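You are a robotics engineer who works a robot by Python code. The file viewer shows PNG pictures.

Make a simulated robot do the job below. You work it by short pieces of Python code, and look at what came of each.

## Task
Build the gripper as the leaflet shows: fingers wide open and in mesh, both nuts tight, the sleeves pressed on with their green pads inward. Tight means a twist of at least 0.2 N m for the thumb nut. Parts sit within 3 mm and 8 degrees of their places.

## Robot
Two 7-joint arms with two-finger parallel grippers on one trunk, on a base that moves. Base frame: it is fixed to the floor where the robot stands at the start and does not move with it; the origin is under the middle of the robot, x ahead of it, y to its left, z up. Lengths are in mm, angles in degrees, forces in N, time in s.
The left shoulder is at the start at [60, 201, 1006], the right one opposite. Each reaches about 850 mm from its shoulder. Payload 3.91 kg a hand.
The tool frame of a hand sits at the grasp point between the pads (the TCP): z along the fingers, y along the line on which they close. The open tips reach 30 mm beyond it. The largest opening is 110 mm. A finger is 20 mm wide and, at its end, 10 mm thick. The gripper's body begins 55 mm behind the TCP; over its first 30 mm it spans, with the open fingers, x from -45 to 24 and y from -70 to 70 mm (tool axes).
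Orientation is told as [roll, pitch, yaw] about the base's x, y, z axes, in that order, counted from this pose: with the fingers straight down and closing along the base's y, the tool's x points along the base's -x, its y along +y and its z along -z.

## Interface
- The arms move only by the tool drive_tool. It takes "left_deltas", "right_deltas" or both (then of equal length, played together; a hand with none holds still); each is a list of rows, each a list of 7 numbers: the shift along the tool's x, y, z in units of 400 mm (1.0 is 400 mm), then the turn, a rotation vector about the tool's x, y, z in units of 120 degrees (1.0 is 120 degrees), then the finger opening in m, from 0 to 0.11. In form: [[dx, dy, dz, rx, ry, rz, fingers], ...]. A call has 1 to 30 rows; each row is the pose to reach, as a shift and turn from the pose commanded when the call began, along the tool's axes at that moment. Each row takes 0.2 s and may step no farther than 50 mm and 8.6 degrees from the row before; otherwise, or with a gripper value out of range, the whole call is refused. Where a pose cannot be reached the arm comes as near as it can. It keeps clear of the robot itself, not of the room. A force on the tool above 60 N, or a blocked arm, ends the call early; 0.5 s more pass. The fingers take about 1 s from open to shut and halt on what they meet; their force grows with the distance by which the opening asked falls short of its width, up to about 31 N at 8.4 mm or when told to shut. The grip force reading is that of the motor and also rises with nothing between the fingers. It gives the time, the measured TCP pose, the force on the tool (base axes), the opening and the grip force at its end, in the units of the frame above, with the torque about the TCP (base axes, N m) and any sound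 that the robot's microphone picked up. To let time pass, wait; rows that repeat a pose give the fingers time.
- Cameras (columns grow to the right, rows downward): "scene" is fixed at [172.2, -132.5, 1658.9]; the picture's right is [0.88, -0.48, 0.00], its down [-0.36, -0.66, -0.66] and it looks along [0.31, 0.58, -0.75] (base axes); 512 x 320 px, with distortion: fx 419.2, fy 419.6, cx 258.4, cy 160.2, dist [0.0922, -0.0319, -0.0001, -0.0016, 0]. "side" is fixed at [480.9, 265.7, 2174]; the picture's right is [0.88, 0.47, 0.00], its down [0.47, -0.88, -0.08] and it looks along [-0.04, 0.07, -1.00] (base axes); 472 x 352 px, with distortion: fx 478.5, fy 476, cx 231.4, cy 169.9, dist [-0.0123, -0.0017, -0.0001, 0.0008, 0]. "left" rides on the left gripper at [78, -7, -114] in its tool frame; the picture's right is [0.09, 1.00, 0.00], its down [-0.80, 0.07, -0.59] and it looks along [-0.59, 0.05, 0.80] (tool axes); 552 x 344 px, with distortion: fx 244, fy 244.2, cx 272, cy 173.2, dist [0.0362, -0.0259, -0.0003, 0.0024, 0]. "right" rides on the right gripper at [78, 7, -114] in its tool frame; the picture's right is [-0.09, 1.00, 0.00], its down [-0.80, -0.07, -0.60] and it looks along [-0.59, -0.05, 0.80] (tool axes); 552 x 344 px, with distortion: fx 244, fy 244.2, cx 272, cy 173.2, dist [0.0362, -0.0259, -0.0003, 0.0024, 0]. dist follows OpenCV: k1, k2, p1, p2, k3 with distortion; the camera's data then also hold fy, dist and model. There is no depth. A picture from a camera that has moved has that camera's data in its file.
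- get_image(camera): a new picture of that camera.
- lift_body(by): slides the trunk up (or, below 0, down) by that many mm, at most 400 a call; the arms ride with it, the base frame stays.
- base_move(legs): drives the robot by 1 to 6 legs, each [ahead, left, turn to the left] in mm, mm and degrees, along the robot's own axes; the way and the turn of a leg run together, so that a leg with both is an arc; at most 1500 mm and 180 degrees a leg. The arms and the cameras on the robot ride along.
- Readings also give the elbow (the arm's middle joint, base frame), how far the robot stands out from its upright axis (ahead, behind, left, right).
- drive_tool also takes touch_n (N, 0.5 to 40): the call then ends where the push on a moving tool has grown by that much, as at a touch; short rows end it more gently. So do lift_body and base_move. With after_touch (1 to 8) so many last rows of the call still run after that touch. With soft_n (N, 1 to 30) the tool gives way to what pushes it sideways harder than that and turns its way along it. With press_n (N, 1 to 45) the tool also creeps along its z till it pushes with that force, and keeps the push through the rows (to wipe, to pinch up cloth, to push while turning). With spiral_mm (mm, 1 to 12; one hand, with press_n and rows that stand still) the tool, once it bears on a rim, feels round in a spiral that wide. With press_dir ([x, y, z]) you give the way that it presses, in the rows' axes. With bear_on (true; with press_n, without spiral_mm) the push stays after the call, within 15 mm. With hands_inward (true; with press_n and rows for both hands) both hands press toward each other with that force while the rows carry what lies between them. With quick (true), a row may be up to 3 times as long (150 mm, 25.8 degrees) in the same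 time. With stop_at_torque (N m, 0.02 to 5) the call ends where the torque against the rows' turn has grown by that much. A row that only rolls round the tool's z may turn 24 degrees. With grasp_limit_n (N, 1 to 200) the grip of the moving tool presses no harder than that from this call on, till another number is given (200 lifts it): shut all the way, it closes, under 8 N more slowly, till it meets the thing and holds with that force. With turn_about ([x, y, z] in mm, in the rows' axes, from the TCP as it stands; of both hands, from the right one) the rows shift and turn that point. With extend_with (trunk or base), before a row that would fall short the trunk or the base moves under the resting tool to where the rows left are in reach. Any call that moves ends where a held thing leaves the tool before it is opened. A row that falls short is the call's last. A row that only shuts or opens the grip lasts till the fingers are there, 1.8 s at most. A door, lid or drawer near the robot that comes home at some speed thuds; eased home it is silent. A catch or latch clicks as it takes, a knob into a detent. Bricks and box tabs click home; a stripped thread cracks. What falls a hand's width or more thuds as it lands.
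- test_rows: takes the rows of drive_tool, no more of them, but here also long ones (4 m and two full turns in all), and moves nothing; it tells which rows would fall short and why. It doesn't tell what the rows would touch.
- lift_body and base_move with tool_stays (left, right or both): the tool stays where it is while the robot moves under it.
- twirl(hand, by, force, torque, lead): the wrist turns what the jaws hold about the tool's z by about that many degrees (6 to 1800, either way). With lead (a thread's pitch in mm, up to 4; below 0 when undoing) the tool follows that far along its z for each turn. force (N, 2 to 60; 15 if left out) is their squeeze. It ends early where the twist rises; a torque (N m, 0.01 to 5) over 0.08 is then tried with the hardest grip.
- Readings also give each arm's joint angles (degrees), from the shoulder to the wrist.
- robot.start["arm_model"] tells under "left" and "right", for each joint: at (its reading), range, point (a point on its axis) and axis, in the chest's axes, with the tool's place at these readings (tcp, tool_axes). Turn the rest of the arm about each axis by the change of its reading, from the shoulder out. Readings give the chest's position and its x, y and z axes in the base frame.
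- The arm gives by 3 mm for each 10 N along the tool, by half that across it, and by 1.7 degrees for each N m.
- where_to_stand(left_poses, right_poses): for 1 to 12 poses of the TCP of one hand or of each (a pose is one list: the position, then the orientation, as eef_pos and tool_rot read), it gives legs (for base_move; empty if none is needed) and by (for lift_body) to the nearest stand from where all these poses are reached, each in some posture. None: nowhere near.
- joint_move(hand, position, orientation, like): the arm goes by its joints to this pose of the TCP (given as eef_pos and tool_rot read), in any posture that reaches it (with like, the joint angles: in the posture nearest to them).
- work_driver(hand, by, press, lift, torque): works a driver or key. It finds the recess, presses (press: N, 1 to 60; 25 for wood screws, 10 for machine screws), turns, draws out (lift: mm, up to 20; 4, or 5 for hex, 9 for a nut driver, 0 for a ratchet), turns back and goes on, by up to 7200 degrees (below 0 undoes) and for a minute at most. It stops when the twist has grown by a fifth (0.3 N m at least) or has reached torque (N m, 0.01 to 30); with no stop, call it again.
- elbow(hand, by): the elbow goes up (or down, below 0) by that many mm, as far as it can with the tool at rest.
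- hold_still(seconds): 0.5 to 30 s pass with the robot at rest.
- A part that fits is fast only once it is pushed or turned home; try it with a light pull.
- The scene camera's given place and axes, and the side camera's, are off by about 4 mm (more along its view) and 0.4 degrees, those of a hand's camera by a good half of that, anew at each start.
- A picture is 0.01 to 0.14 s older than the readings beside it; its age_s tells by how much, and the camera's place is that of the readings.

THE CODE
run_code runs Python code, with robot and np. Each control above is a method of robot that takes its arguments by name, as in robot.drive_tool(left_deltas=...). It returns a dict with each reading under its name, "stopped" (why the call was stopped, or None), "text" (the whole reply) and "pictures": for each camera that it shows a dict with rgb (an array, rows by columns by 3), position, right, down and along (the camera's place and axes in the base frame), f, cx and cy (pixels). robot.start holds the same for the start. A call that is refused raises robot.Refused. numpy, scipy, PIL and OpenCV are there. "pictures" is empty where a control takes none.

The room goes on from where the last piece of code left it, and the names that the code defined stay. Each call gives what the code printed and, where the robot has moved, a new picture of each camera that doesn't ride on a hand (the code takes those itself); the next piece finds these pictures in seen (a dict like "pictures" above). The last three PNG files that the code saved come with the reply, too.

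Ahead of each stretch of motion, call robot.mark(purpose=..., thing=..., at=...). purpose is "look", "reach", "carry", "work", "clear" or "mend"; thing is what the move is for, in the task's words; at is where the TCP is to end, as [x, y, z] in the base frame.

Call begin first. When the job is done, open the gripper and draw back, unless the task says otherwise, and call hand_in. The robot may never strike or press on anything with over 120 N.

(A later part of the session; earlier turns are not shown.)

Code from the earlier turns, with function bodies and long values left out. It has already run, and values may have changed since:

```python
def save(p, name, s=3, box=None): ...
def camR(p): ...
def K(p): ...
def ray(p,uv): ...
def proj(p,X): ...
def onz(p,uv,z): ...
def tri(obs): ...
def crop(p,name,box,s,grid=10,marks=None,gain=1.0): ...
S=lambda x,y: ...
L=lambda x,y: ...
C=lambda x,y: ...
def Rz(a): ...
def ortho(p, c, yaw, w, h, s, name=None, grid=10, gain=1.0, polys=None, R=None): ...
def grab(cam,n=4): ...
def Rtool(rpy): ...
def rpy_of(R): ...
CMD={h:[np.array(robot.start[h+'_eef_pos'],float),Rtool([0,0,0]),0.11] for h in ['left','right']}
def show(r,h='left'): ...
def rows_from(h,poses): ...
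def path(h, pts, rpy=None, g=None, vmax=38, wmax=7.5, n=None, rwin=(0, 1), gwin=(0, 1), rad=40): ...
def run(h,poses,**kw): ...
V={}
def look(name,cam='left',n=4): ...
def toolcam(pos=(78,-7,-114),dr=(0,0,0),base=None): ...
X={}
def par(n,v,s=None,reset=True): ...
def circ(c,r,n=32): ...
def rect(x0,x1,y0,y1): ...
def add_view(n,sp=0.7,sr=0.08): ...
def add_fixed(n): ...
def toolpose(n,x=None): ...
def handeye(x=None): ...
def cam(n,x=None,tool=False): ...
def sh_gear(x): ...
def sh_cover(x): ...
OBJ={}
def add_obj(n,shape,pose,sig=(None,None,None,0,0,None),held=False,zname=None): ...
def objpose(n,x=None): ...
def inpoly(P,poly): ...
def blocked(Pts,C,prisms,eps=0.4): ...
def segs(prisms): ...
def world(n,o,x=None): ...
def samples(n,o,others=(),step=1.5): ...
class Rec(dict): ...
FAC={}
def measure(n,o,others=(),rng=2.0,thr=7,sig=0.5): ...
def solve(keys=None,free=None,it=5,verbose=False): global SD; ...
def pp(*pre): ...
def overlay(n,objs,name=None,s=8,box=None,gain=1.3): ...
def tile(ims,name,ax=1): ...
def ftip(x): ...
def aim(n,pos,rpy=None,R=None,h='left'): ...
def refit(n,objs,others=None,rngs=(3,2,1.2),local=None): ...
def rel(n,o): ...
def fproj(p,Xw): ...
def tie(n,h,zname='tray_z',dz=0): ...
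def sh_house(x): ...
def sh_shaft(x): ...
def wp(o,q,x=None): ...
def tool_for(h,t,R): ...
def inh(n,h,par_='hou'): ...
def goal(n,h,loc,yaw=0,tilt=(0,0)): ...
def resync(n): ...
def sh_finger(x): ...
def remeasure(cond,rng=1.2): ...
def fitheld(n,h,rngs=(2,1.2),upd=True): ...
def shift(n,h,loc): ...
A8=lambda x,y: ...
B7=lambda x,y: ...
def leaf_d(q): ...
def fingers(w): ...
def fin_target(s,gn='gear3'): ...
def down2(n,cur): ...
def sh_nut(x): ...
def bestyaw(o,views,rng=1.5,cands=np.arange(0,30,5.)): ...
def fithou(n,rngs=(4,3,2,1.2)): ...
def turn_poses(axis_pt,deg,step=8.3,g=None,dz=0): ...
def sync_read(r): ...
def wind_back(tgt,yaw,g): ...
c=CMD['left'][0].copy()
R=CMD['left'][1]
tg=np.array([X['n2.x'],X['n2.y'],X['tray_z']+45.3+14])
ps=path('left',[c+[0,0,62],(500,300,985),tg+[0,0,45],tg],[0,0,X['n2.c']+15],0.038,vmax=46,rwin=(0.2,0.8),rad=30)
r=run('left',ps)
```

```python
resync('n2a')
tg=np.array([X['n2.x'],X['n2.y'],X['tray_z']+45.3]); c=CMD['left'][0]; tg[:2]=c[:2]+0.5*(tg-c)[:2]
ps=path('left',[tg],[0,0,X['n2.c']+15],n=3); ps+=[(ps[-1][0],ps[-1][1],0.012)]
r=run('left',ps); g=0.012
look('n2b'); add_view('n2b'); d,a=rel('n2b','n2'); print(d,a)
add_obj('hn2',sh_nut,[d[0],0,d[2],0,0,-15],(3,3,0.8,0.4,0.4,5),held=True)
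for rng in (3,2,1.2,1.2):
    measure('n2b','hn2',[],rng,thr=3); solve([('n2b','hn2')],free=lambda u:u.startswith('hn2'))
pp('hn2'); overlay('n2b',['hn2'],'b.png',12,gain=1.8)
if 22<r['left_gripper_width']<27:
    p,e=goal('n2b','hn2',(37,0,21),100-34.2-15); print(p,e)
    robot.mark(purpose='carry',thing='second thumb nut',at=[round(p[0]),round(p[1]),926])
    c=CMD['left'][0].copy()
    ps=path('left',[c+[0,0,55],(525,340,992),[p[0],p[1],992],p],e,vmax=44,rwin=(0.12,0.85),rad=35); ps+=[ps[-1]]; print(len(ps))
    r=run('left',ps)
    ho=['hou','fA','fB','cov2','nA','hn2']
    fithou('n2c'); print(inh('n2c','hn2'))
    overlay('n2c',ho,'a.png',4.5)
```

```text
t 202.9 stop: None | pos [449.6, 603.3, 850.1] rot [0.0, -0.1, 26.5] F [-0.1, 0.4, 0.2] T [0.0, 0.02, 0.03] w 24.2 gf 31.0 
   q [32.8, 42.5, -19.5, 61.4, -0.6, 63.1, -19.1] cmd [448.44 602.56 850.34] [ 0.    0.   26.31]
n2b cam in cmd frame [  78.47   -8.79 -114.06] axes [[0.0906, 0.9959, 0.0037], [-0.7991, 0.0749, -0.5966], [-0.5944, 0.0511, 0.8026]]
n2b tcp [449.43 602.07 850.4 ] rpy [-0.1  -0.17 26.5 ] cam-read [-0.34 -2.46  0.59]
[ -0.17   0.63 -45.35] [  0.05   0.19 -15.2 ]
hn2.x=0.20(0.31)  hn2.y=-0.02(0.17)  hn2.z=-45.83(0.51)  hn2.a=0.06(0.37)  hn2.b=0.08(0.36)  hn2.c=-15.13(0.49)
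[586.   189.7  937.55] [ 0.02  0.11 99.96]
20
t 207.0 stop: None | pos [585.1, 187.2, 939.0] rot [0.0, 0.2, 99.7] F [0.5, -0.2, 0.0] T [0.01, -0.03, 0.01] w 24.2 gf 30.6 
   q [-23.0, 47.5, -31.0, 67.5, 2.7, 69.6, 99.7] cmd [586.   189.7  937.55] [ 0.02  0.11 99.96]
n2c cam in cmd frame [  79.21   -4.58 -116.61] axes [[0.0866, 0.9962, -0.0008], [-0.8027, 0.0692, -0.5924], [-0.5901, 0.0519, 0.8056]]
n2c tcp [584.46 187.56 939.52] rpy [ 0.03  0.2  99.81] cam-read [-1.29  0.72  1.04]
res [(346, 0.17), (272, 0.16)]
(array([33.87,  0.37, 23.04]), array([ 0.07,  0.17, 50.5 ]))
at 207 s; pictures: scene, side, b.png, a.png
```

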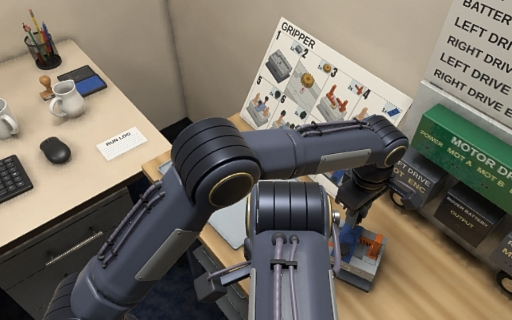

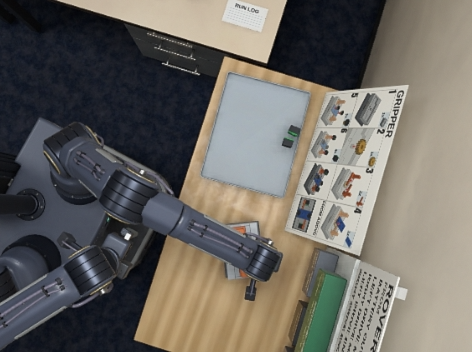

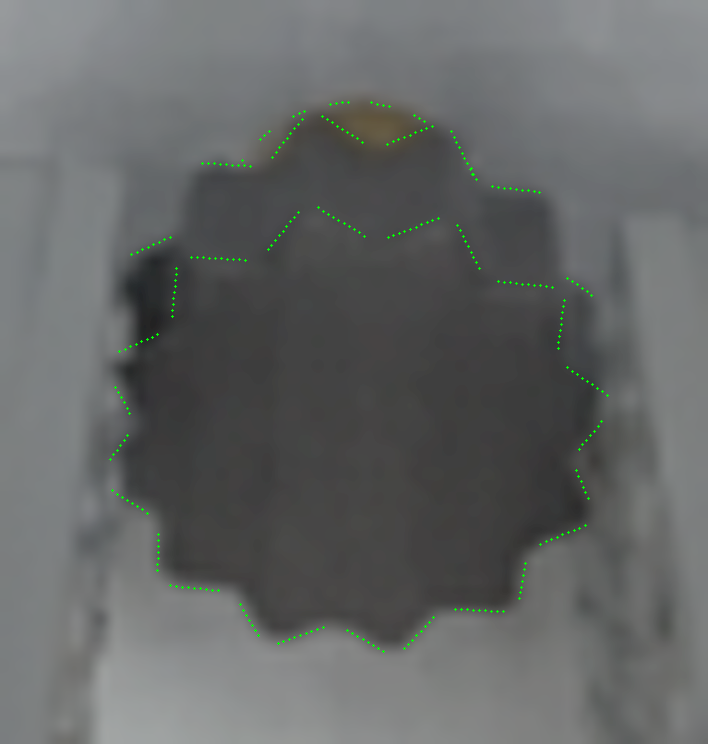

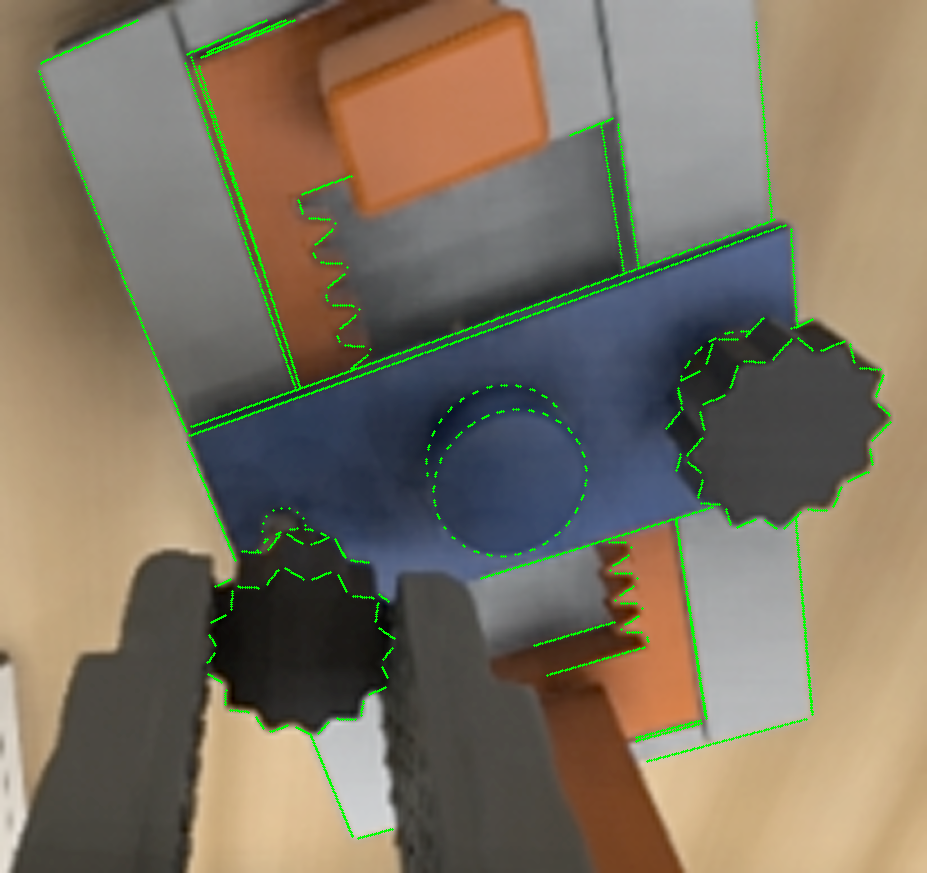

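```python
cur,_=inh('n2c','hn2'); R=CMD['left'][1]
tgt=np.array([37.0,0,13.8]); p=shift('n2c','hn2',np.r_[cur[:2]+0.75*(tgt-cur)[:2],tgt[2]])
r=run('left',path('left',[p],n=3)+[(p,R,g)])
fithou('n2d',(3,2,1.2)); cur,_=inh('n2d','hn2'); print(cur)
def seat(n,cur):
    p=shift(n,'hn2',np.r_[cur[:2]+0.5*(tgt-cur)[:2],0])
    r=run('left',[(p+[0,0,d],R,g) for d in (12,11,10,9,8,7,6,5,4)],touch_n=3)
    fithou('n2e'); print(inh('n2e','hn2')); overlay('n2e',ho,'a.png',4.5)
if np.linalg.norm((cur-tgt)[:2])<0.9: seat('n2d',cur)
```

```text
t 208.5 stop: None | pos [586.8, 191.3, 931.3] rot [-0.1, 0.2, 99.7] F [0.4, -0.4, -0.7] T [0.02, -0.02, 0.03] w 24.2 gf 30.6 
   q [-22.2, 48.4, -30.8, 67.4, 2.9, 68.6, 99.2] cmd [588.09 190.79 928.3 ] [ 0.02  0.11 99.96]
n2d cam in cmd frame [  79.36   -4.35 -116.05] axes [[0.0844, 0.9964, 0.0001], [-0.8032, 0.0681, -0.5918], [-0.5897, 0.0499, 0.8061]]
n2d tcp [586.4  190.06 930.74] rpy [-0.05  0.22 99.75] cam-read [-0.8  -2.48 -1.11]
res [(357, 0.18), (266, 0.19)]
[37.72  0.68 13.82]
at 209 s; pictures: scene, side
```

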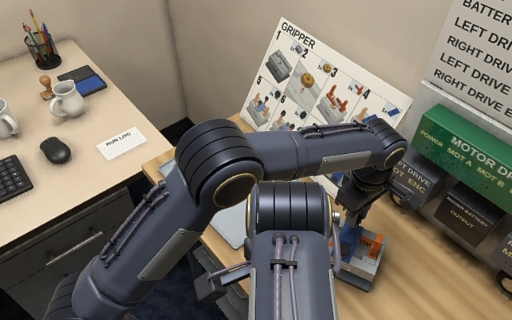

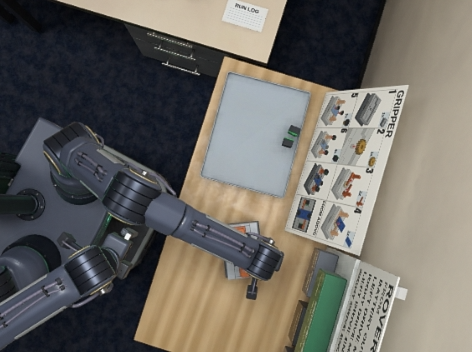

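```python
seat('n2d',cur)
```

```text
t 209.9 stop: stopped in row 5 (left hand): the force on the tool changed by as much as was asked; the commanded pose now lies on the row's line, as far along as the tool got | pos [587.6, 189.6, 926.0] rot [-0.1, 0.3, 99.7] F [1.5, -1.8, 1.3] T [0.0, 0.0, -0.01] w 24.2 gf 30.8 
   q [-22.0, 48.7, -30.7, 67.8, 3.0, 67.9, 99.2] cmd [587.6 189.6 926. ] [-0.1  0.3 99.7]
n2e cam in cmd frame [  78.84   -5.69 -113.98] axes [[0.0883, 0.9961, 0.0001], [-0.8007, 0.071, -0.5949], [-0.5925, 0.0525, 0.8038]]
n2e tcp [586.96 189.15 926.05] rpy [-0.1   0.25 99.73] cam-read [-1.28 -0.89  0.11]
res [(374, 0.18), (267, 0.19)]
(array([37.17, -0.13,  9.25]), array([-0.07,  0.18, 50.36]))
at 210 s; pictures: scene, side, a.png
```

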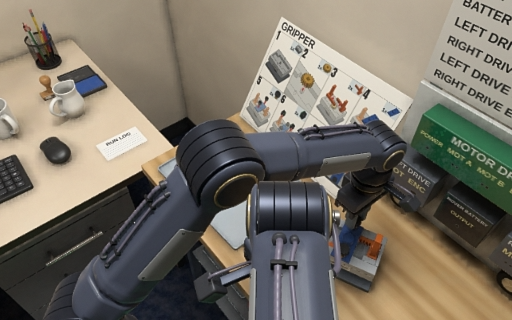

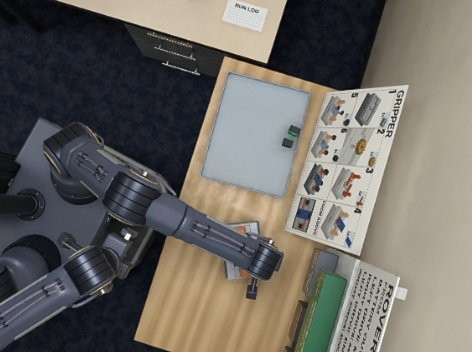

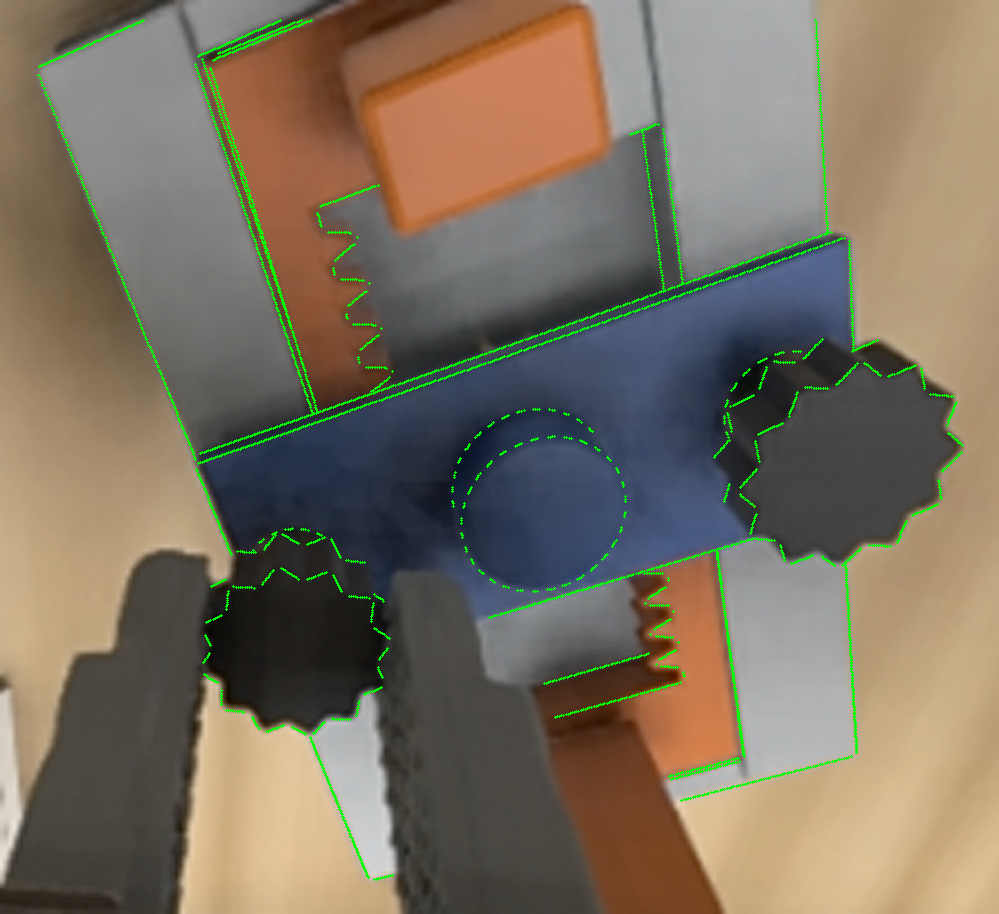

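```python
resync('n2e'); ax2=wp('hou',(37,0,0))
robot.mark(purpose='work',thing='second thumb nut',at=[587,190,922])
c=CMD['left'][0].copy(); R=CMD['left'][1]
ps=[(c,R,g)]+[(c,Rz(-a)@R,g) for a in list(np.arange(1,17)*11.0)+[180]]
r=run('left',ps,press_n=4,stop_at_torque=0.12)
fithou('n2f'); print(inh('n2f','hn2')); resync('n2f')
c=CMD['left'][0].copy(); R=CMD['left'][1]
r=run('left',[(c+[0,0,2.2],R,g),(c+[0,0,4.2],R,g),(c+[0,0,4.2],R,g)]); print(r.get('left_mean force'))
fithou('n2g',(3,2,1.2)); print(inh('n2g','hn2')); overlay('n2g',ho,'a.png',4.5)
```

```text
t 213.9 stop: None | pos [587.7, 189.5, 925.5] rot [-0.2, 0.2, -80.0] F [-0.5, -2.3, 3.0] T [0.0, 0.01, 0.03] w 24.2 gf 31.1 
   q [-2.0, 45.9, 7.2, 67.3, -26.7, 71.8, -63.1] cmd [587.7 189.5 925.5] [ -0.2   0.2 -80. ]
n2f cam in cmd frame [  75.6    -7.65 -114.91] axes [[0.0877, 0.9961, -0.0007], [-0.8006, 0.0701, -0.5951], [-0.5927, 0.0527, 0.8037]]
n2f tcp [587.68 188.17 926.03] rpy [ -0.18   0.15 -79.98] cam-read [-0.05 -2.65  1.05]
res [(472, 0.15), (220, 0.15)]
(array([36.89, -0.41,  8.4 ]), array([  -0.21,    0.03, -129.07]))
t 214.5 stop: None | pos [587.7, 189.5, 925.5] rot [-0.2, 0.2, -80.0] F [1.0, -1.1, -5.3] T [0.0, -0.05, 0.0] w 24.2 gf 31.5 
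   q [-2.1, 45.8, 7.2, 67.5, -26.7, 71.7, -63.1] cmd [587.37 189.28 929.2 ] [ -0.28   0.03 -79.71]
None
n2g cam in cmd frame [  75.36   -7.07 -111.53] axes [[0.0822, 0.9966, -0.0024], [-0.8029, 0.0648, -0.5925], [-0.5904, 0.0507, 0.8055]]
n2g tcp [587.66 188.14 926.06] rpy [ -0.17   0.16 -80.  ] cam-read [-0.08 -2.72  1.13]
res [(396, 0.13), (192, 0.37)]
(array([36.77, -1.54,  8.02]), array([  -0.33,    0.26, -129.34]))
at 215 s; pictures: scene, side, a.png
```

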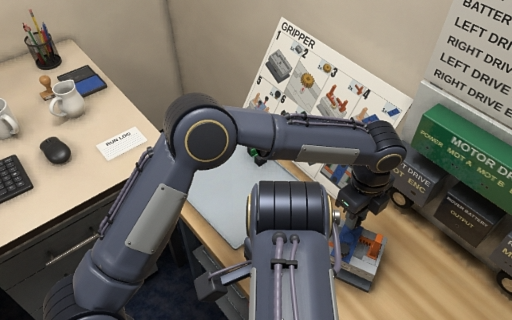

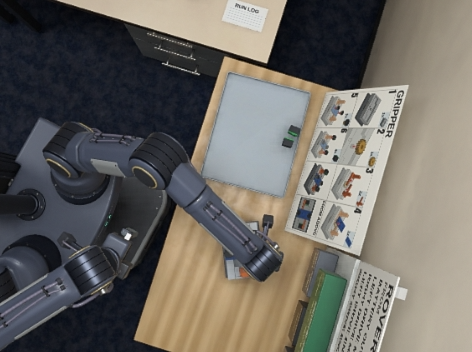

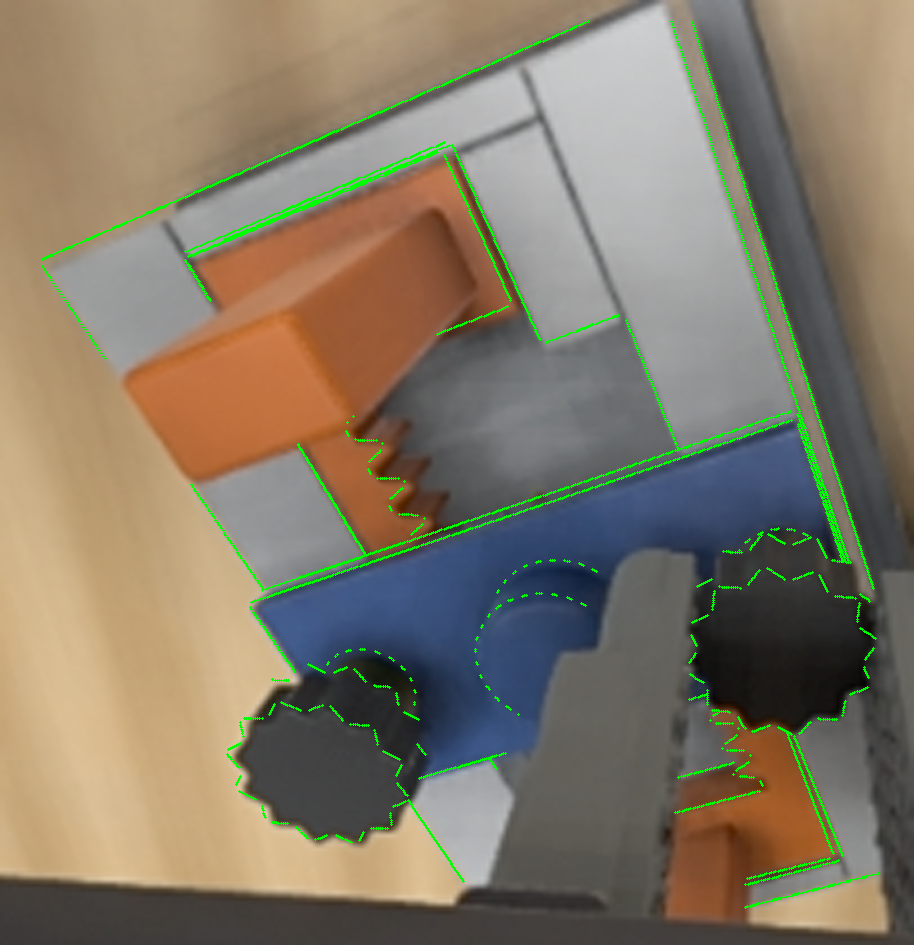

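```python
for o in ['hou','cov2']: FAC.pop(('n2g',o))
c=CMD['left'][0]+[0,0,-1.7]; R=CMD['left'][1]
r=run('left',[(c,R,g),(c,R,0.033)]+wind_back(c+[0,0,-0.6],100.3,0.033))
ho=['hou','fA','fB','cov2','nA']
fithou('n2h'); tp,tR=toolpose('n2h'); print(tp-ax2,rpy_of(tR))
add_obj('nB',sh_nut,[37,0,8.6,0,0,0],(0,0,None,0,0,None)); OBJ['nB']['parent']='hou'; ho=ho+['nB']
bestyaw('nB',['n2h']); pp('nB'); FAC.pop(('n2h','nB')); overlay('n2h',ho,'a.png',4.5)
```

```text
t 217.8 stop: None | pos [586.4, 190.7, 927.0] rot [0.1, -0.1, 100.0] F [1.0, -0.8, -0.1] T [-0.03, 0.0, 0.03] w 33.2 gf 0.1 
   q [-22.2, 49.0, -31.1, 67.3, 3.0, 68.4, 99.5] cmd [587.37 189.28 926.9 ] [  0.    0.  100.3]
n2h cam in cmd frame [  78.04   -6.18 -113.3 ] axes [[0.0821, 0.9966, -0.003], [-0.8011, 0.0643, -0.5951], [-0.5929, 0.0512, 0.8036]]
n2h tcp [586.48 190.01 926.68] rpy [  0.14  -0.1  100.01] cam-read [ 0.16 -1.38 -0.65]
res [(389, 0.2), (268, 0.2)]
[ 0.84  0.4  55.08] [  0.13  -0.3  100.01]
[np.int64(20), np.int64(11), np.int64(13), np.int64(57), np.int64(58), np.int64(57)]
nB.x=37.00(0.00)  nB.y=0.00(0.00)  nB.z=8.13(0.13)  nB.a=0.00(0.00)  nB.b=0.00(0.00)  nB.c=20.92(0.45)
at 218 s; pictures: scene, side, a.png
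```

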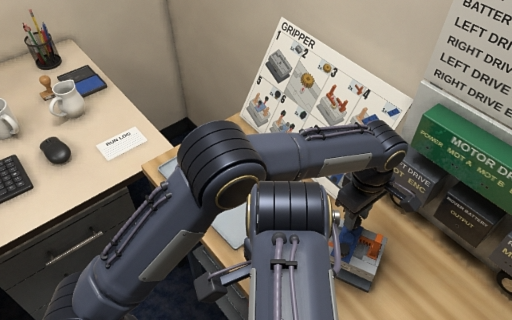

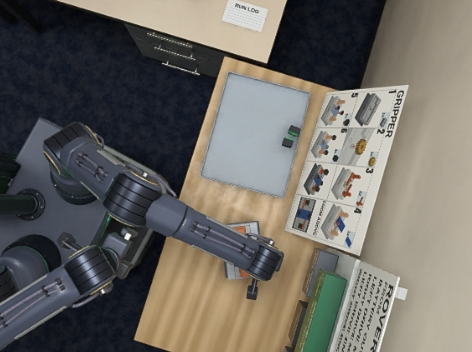

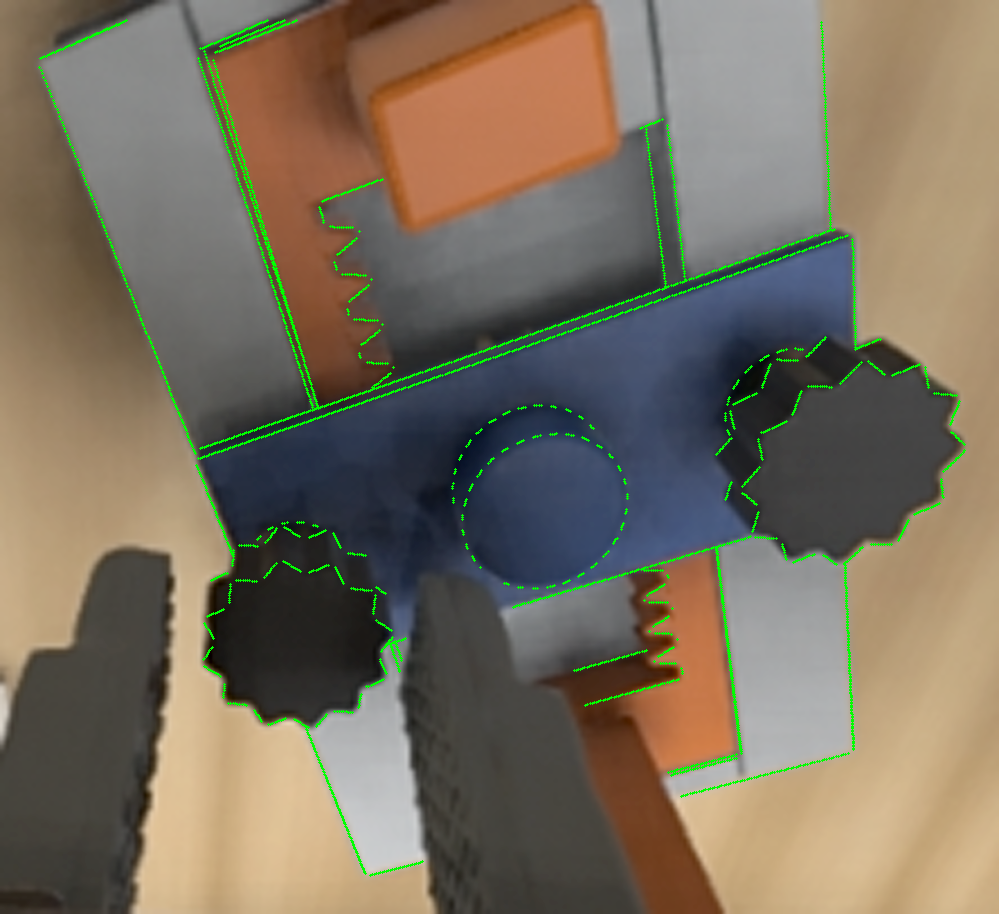

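```python
c=CMD['left'][0]+[-0.4,-0.2,-1.2]; R=CMD['left'][1]
r=run('left',[(c,R,0.033),(c,R,0.012)])
fr=np.cumsum([0.5,0.9,1,1,1,1,1,1,0.9,0.5]); fr/=fr[-1]
tot=180
for k in range(6):
    c=CMD['left'][0].copy(); R=CMD['left'][1]
    r=run('left',[(c,Rz(-180*f)@R,0.012) for f in fr],stop_at_torque=0.15)
    if r['stopped']: break
    tot+=180
    if np.linalg.norm(r['left_wrist_force'])>9: print('force'); break
    R=CMD['left'][1]; c2=c+[0,0,-0.5]
    ps=[(c,R,0.033),(c2,Rz(6)@R,0.033)]+[(c2,Rz(6+174*f)@R,0.033) for f in np.cumsum([0.8,1,1,1,1,1,1,0.6])/7.4]; ps+=[(c2,ps[-1][1],0.012)]
    r=run('left',ps)
print(tot)
fithou('n2i'); tp,tR=toolpose('n2i'); print(tp-ax2,rpy_of(tR)); X['nB.z']=5.6
bestyaw('nB',['n2i']); pp('nB'); FAC.pop(('n2i','nB')); overlay('n2i',ho,'a.png',4.5)
```

```text
t 218.7 stop: None | pos [589.3, 189.4, 924.3] rot [0.1, 0.0, 99.8] F [-1.5, -0.4, 0.7] T [-0.02, 0.01, 0.02] w 24.2 gf 31.3 
   q [-22.2, 49.1, -31.0, 67.4, 3.0, 68.3, 99.3] cmd [586.97 189.08 925.7 ] [  0.    0.  100.3]
t 221.3 stop: None | pos [589.2, 188.9, 923.8] rot [0.1, -0.3, -80.6] F [1.9, -5.2, 1.1] T [-0.19, 0.13, 0.01] w 24.2 gf 30.8 
   q [-1.6, 45.6, 7.5, 68.0, -26.6, 71.0, -63.8] cmd [586.97 189.08 925.7 ] [  0.    0.  -79.7]
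t 225.2 stop: None | pos [587.8, 189.9, 923.8] rot [-0.2, 0.0, 100.2] F [1.9, 0.0, 0.9] T [-0.01, -0.05, 0.01] w 24.2 gf 30.5 
   q [-22.5, 48.8, -31.3, 68.2, 3.1, 67.2, 99.6] cmd [586.97 189.08 925.2 ] [  0.    0.  100.3]
t 227.6 stop: None | pos [586.9, 189.3, 922.4] rot [0.1, -0.2, -80.2] F [4.4, -3.3, 0.7] T [-0.2, 0.13, 0.03] w 24.2 gf 31.1 
   q [-1.8, 45.6, 7.3, 68.2, -26.6, 70.8, -63.3] cmd [586.97 189.08 925.2 ] [  0.    0.  -79.7]
t 231.8 stop: None | pos [587.4, 191.1, 922.4] rot [-0.4, -0.1, 99.8] F [0.7, 0.5, -0.5] T [-0.02, 0.0, 0.03] w 24.2 gf 31.2 
   q [-22.6, 48.9, -31.5, 68.3, 3.0, 67.1, 99.4] cmd [586.97 189.08 924.7 ] [  0.    0.  100.3]
t 234.1 stop: None | pos [588.6, 188.3, 922.9] rot [0.1, 0.0, -80.3] F [-0.1, -4.8, -0.3] T [-0.21, 0.1, 0.04] w 24.2 gf 31.1 
   q [-1.9, 45.9, 7.3, 67.8, -26.6, 71.0, -63.5] cmd [586.97 189.08 924.7 ] [  0.    0.  -79.7]
t 237.6 stop: None | pos [586.8, 190.9, 922.5] rot [0.1, 0.0, 99.8] F [0.1, 0.7, -0.1] T [-0.04, -0.02, -0.05] w 24.2 gf 31.2 
   q [-22.2, 49.2, -31.3, 67.7, 3.3, 67.8, 99.0] cmd [586.97 189.08 924.2 ] [  0.    0.  100.3]
t 240.0 stop: None | pos [587.7, 188.6, 922.6] rot [0.2, -0.1, -80.4] F [0.3, -1.9, 0.8] T [-0.03, -0.04, 0.01] w 24.2 gf 30.8 
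   q [-2.0, 45.9, 7.2, 68.0, -26.6, 70.8, -63.5] cmd [586.97 189.08 924.2 ] [  0.    0.  -79.7]
t 243.3 stop: None | pos [587.6, 189.8, 923.0] rot [-0.1, -0.2, 99.9] F [0.4, -0.7, -0.2] T [0.06, -0.03, 0.05] w 24.2 gf 30.5 
   q [-22.4, 49.1, -31.5, 68.0, 3.3, 67.5, 99.3] cmd [586.97 189.08 923.7 ] [  0.    0.  100.3]
t 245.7 stop: None | pos [587.7, 188.8, 921.5] rot [0.3, -0.1, -80.2] F [-0.4, -2.2, -0.4] T [-0.01, 0.01, 0.02] w 24.2 gf 30.8 
   q [-2.0, 45.9, 7.1, 68.0, -26.5, 70.7, -63.3] cmd [586.97 189.08 923.7 ] [  0.    0.  -79.7]
t 249.0 stop: None | pos [587.2, 189.3, 921.2] rot [-0.3, -0.1, 100.0] F [-0.3, 0.0, 0.1] T [0.0, -0.05, 0.03] w 24.2 gf 31.3 
   q [-22.5, 49.1, -31.5, 68.2, 3.3, 67.1, 99.3] cmd [586.97 189.08 923.2 ] [  0.    0.  100.3]
t 251.4 stop: None | pos [587.3, 189.0, 920.7] rot [0.0, 0.1, -80.3] F [1.4, -0.3, 0.8] T [0.0, -0.05, 0.01] w 24.2 gf 30.8 
   q [-1.9, 45.9, 7.1, 68.0, -26.6, 70.8, -63.5] cmd [586.97 189.08 923.2 ] [  0.    0.  -79.7]
t 255.0 stop: None | pos [587.0, 188.7, 921.3] rot [-0.4, -0.2, 100.0] F [1.0, 0.5, 2.0] T [0.0, -0.06, 0.04] w 24.2 gf 31.3 
   q [-22.6, 49.1, -31.6, 68.4, 3.3, 66.9, 99.3] cmd [586.97 189.08 922.7 ] [  0.    0.  100.3]
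1260
n2i cam in cmd frame [  77.69   -4.82 -112.  ] axes [[0.0811, 0.9967, 0.0076], [-0.7997, 0.0696, -0.5963], [-0.5949, 0.0422, 0.8027]]
n2i tcp [586.48 189.21 921.14] rpy [-0.41 -0.22 99.98] cam-read [-1.04  1.02 -0.32]
res [(366, 0.19), (248, 0.22)]
[-0.06  0.09 50.28] [-0.4  -0.36 99.89]
[np.int64(16), np.int64(20), np.int64(46), np.int64(62), np.int64(58), np.int64(53)]
nB.x=37.00(0.00)  nB.y=0.00(0.00)  nB.z=5.20(0.14)  nB.a=0.00(0.00)  nB.b=0.00(0.00)  nB.c=19.21(0.50)
at 255 s; pictures: scene, side, a.png
```

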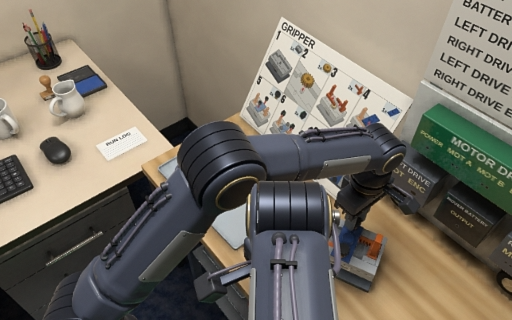

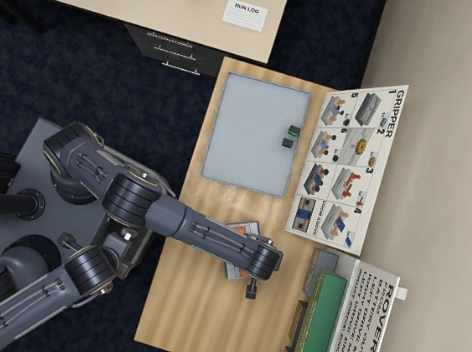

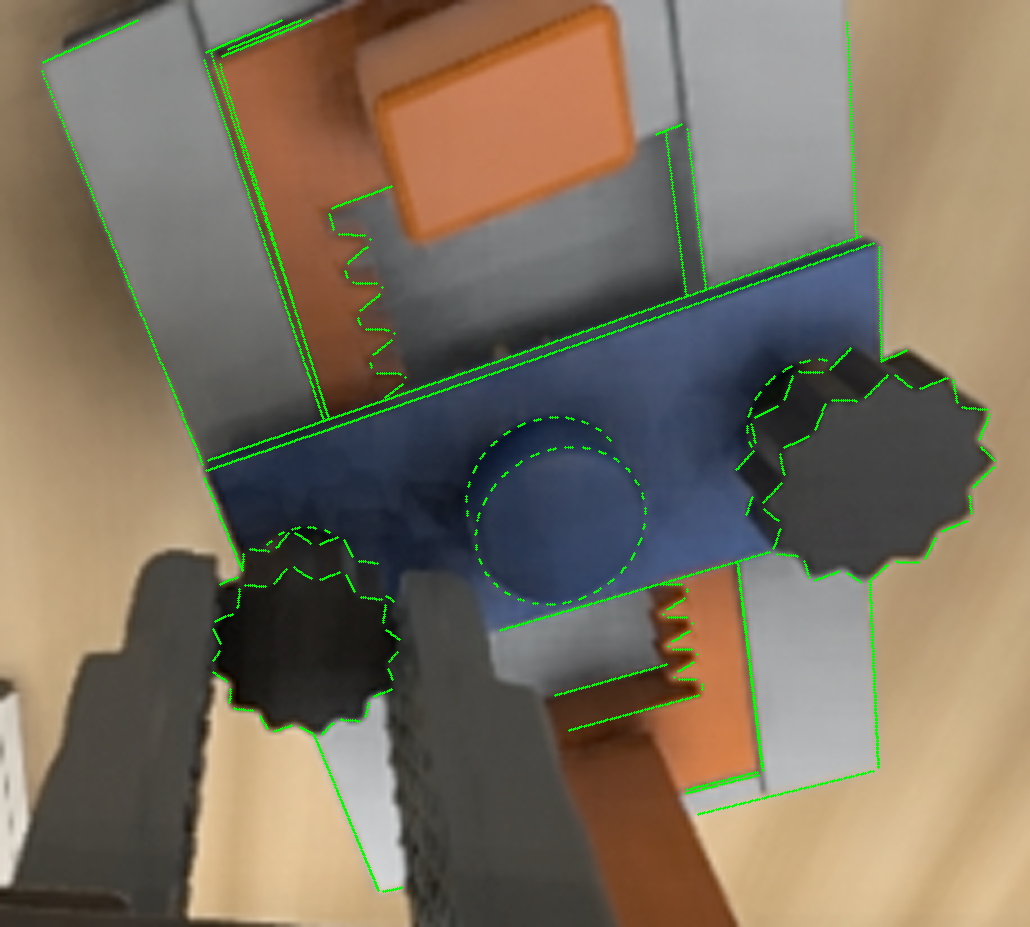

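```python
c=CMD['left'][0].copy(); R=CMD['left'][1]; C2=c.copy()
r=run('left',[(c,Rz(-a)@R,0.0) for a in np.arange(1,31)*6.0],stop_at_torque=0.34); print(r['text'][-330:])
fithou('n2j',(5,3,2,1.2)); bestyaw('nB',['n2j']); pp('nB'); FAC.pop(('n2j','nB')); overlay('n2j',ho,'a.png',4.5)
```

```text
t 261.4 stop: None | pos [589.0, 190.0, 920.8] rot [0.1, -0.2, -79.7] F [0.4, -1.7, 0.4] T [-0.19, 0.1, 0.15] w 24.2 gf 31.0 
   q [-2.0, 45.9, 6.8, 68.1, -26.4, 70.6, -63.0] cmd [586.97 189.08 922.7 ] [  0.    0.  -79.7]
ow: [149.2, -227.6, 1329.9]
left joints allow a turn about the tool's z of: [120.0, -240.0]
trunk travel left (down, up): [-450.0, 140.0]
robot x, y, heading: [-1.7, -0.6, 0.1]
stands out: [647.0, 287.0, 345.0, 299.0]
chest position: [3.0, 0.9, 1005.1]
chest axes: [[1.0, 0.0, -0.0021], [0.0, 1.0, -0.0003], [0.0021, 0.0003, 1.0]]
n2j cam in cmd frame [  76.35   -7.24 -111.3 ] axes [[0.0885, 0.9961, -0.0004], [-0.7998, 0.0708, -0.596], [-0.5936, 0.0531, 0.803]]
n2j tcp [588.14 188.56 920.52] rpy [  0.07  -0.19 -79.66] cam-read [-1.72 -2.88 -0.56]
res [(472, 0.14), (219, 0.12)]
[np.int64(29), np.int64(21), np.int64(23), np.int64(49), np.int64(50), np.int64(46)]
nB.x=37.00(0.00)  nB.y=0.00(0.00)  nB.z=5.07(0.13)  nB.a=0.00(0.00)  nB.b=0.00(0.00)  nB.c=20.41(0.48)
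at 261 s; pictures: scene, side, a.png
```

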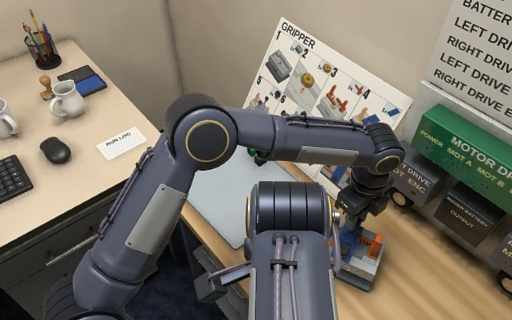

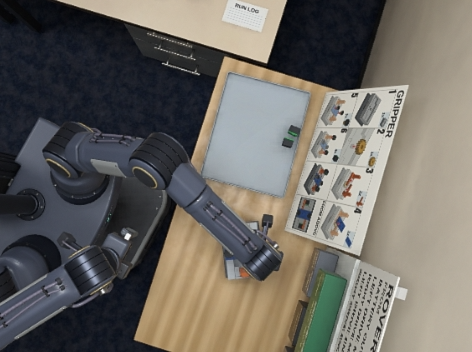

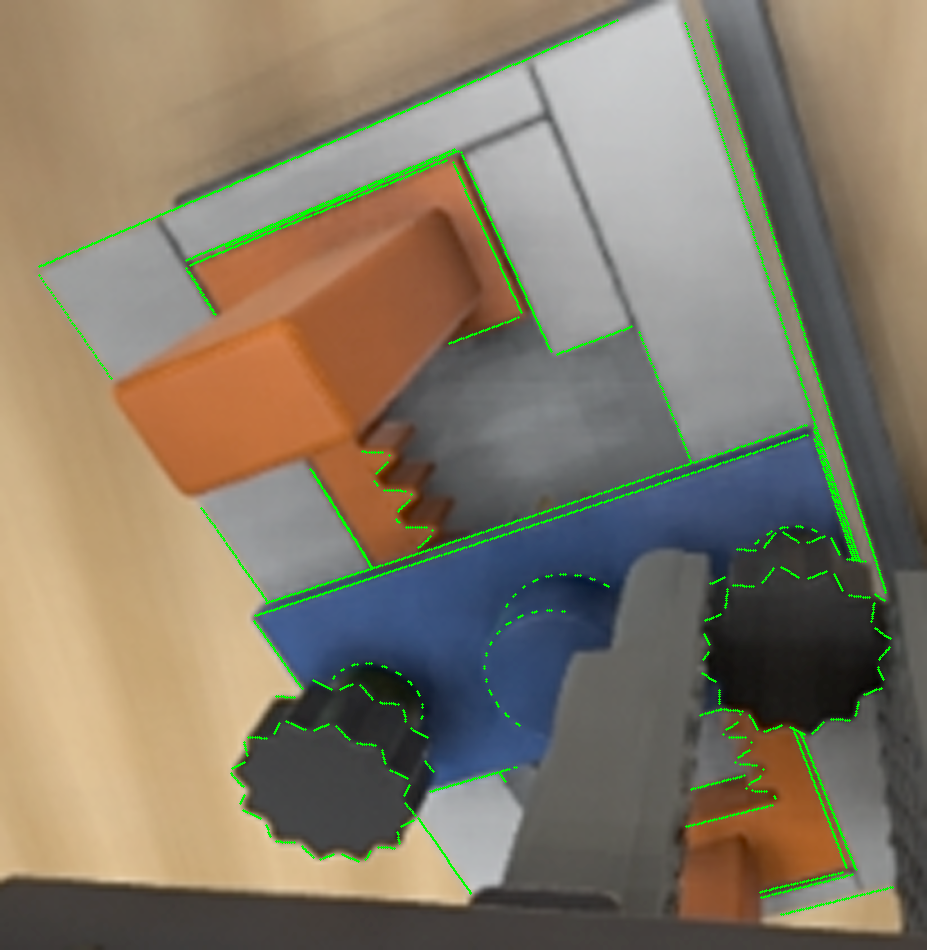

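```python
c=CMD['left'][0].copy(); R=CMD['left'][1]; c2=c+[0,0,-0.2]
ps=[(c,R,0.033),(c2,Rz(6)@R,0.033)]+[(c2,Rz(6+144*f)@R,0.033) for f in np.cumsum([0.8,1,1,1,1,1,0.6])/6.4]; ps+=[(c2,ps[-1][1],0.0)]
r=run('left',ps)
c=CMD['left'][0].copy(); R=CMD['left'][1]
r=run('left',[(c,Rz(-a)@R,0.0) for a in np.arange(1,31)*3.0],stop_at_torque=0.38); print(r['text'][-330:])
fithou('n2k',(5,3,2,1.2)); bestyaw('nB',['n2k']); pp('nB','n2k'); FAC.pop(('n2k','nB')); overlay('n2k',ho,'a.png',4.5)
```

```text
t 264.7 stop: None | pos [587.4, 190.9, 920.0] rot [-0.2, -0.2, 70.0] F [1.5, 0.1, 0.5] T [0.01, -0.06, 0.07] w 24.2 gf 31.3 
   q [-19.3, 47.9, -25.1, 68.4, -2.1, 66.7, 72.6] cmd [586.97 189.08 922.5 ] [ 0.   0.  70.3]
t 271.0 stop: None | pos [587.5, 190.9, 919.9] rot [0.0, 0.0, -19.3] F [2.4, -2.2, 0.1] T [-0.02, -0.06, 0.36] w 24.2 gf 31.0 
   q [-8.8, 45.9, -5.6, 68.1, -17.2, 68.6, -7.8] cmd [586.97 189.08 922.5 ] [  0.    0.  -19.7]
9.2, -227.6, 1329.9]
left joints allow a turn about the tool's z of: [180.0, -180.0]
trunk travel left (down, up): [-450.0, 140.0]
robot x, y, heading: [-1.7, -0.6, 0.1]
stands out: [635.0, 287.0, 311.0, 299.0]
chest position: [3.3, 1.1, 1005.0]
chest axes: [[1.0, 0.0001, -0.0023], [-0.0002, 1.0, -0.0004], [0.0023, 0.0004, 1.0]]
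n2k cam in cmd frame [  77.12   -8.79 -111.3 ] axes [[0.0951, 0.9955, -0.0006], [-0.8006, 0.0761, -0.5944], [-0.5916, 0.057, 0.8042]]
n2k tcp [587.49 189.32 919.89] rpy [  0.02  -0.03 -19.27] cam-read [-0.02 -3.16 -0.02]
res [(388, 0.15), (304, 0.21)]
[np.int64(43), np.int64(21), np.int64(15), np.int64(34), np.int64(47), np.int64(42)]
nB.x=37.00(0.00)  nB.y=0.00(0.00)  nB.z=5.65(0.14)  nB.a=0.00(0.00)  nB.b=0.00(0.00)  nB.c=23.01(0.50)
n2k.x=-0.26(0.00)  n2k.y=0.20(0.00)  n2k.z=0.27(0.00)  n2k.a=-0.01(0.00)  n2k.b=0.10(0.00)  n2k.c=0.25(0.00)
at 271 s; pictures: scene, side, a.png
```

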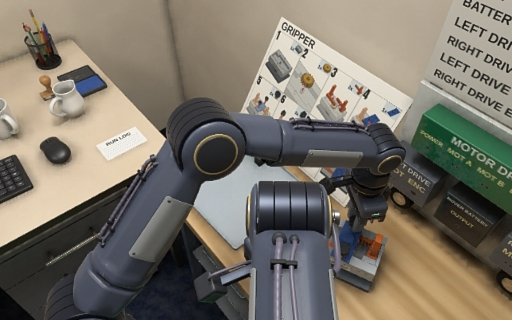

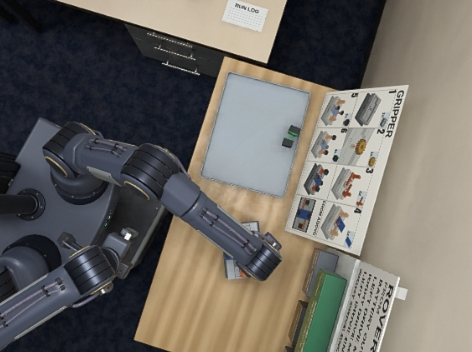

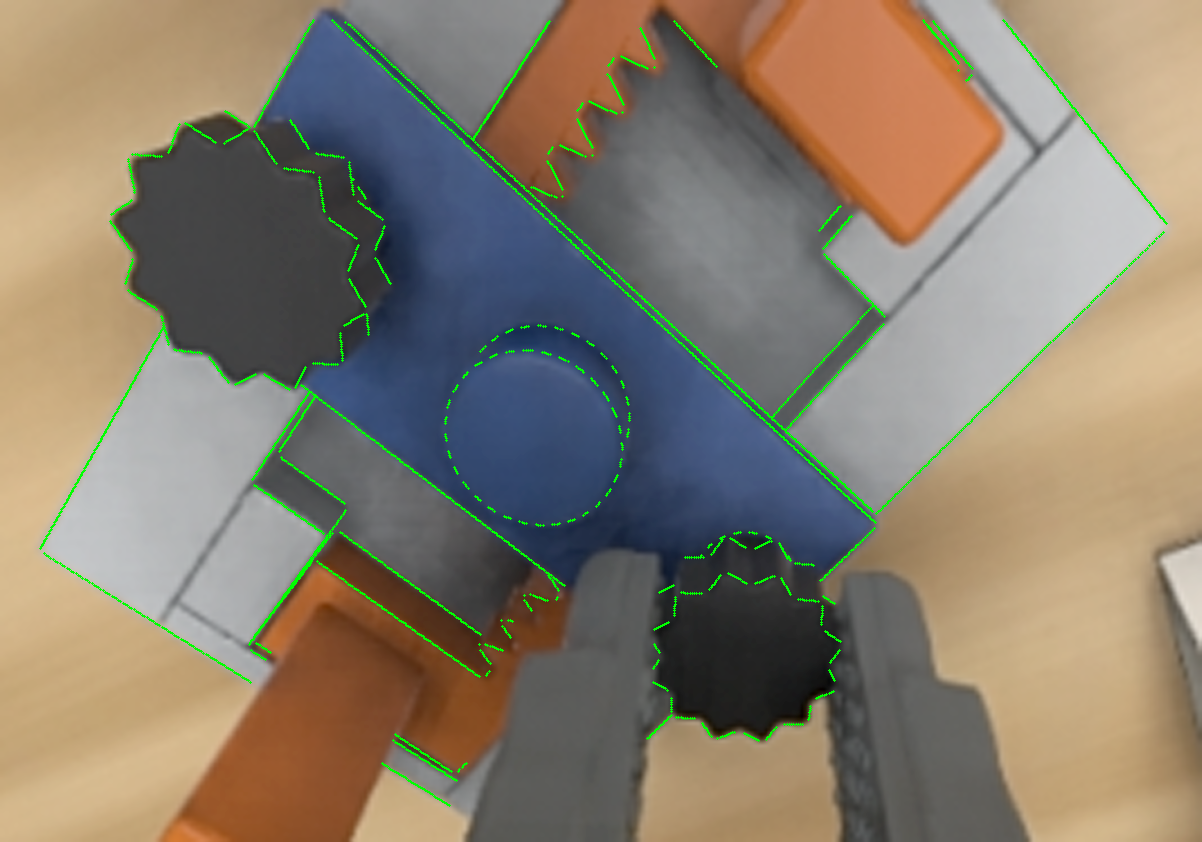

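```python
a=tri([(cam('n2a'),L(218,323)),(cam('start'),(318.3,170.6))]); b=tri([(cam('n2a'),L(133,293)),(cam('start'),(306.5,170.6))]); print(a,b)
zt=(a[0][2]+b[0][2])/2
tile([ortho(cam(n),(515,515,zt),0,80,70,9,None,10,gain=2.0) for n in ['n2a','start']],'a.png')
crop(V['n2a'],'b.png',(45,92,175,195),11,gain=2.2)
```

```text
(array([515.86, 502.9 , 828.85]), [array([-0.,  0.]), array([-0., -0.])]) (array([520.16, 482.71, 827.06]), [array([ 0.4, -1.4]), array([0.1, 0.5])])
at 271 s; pictures: a.png, b.png
```

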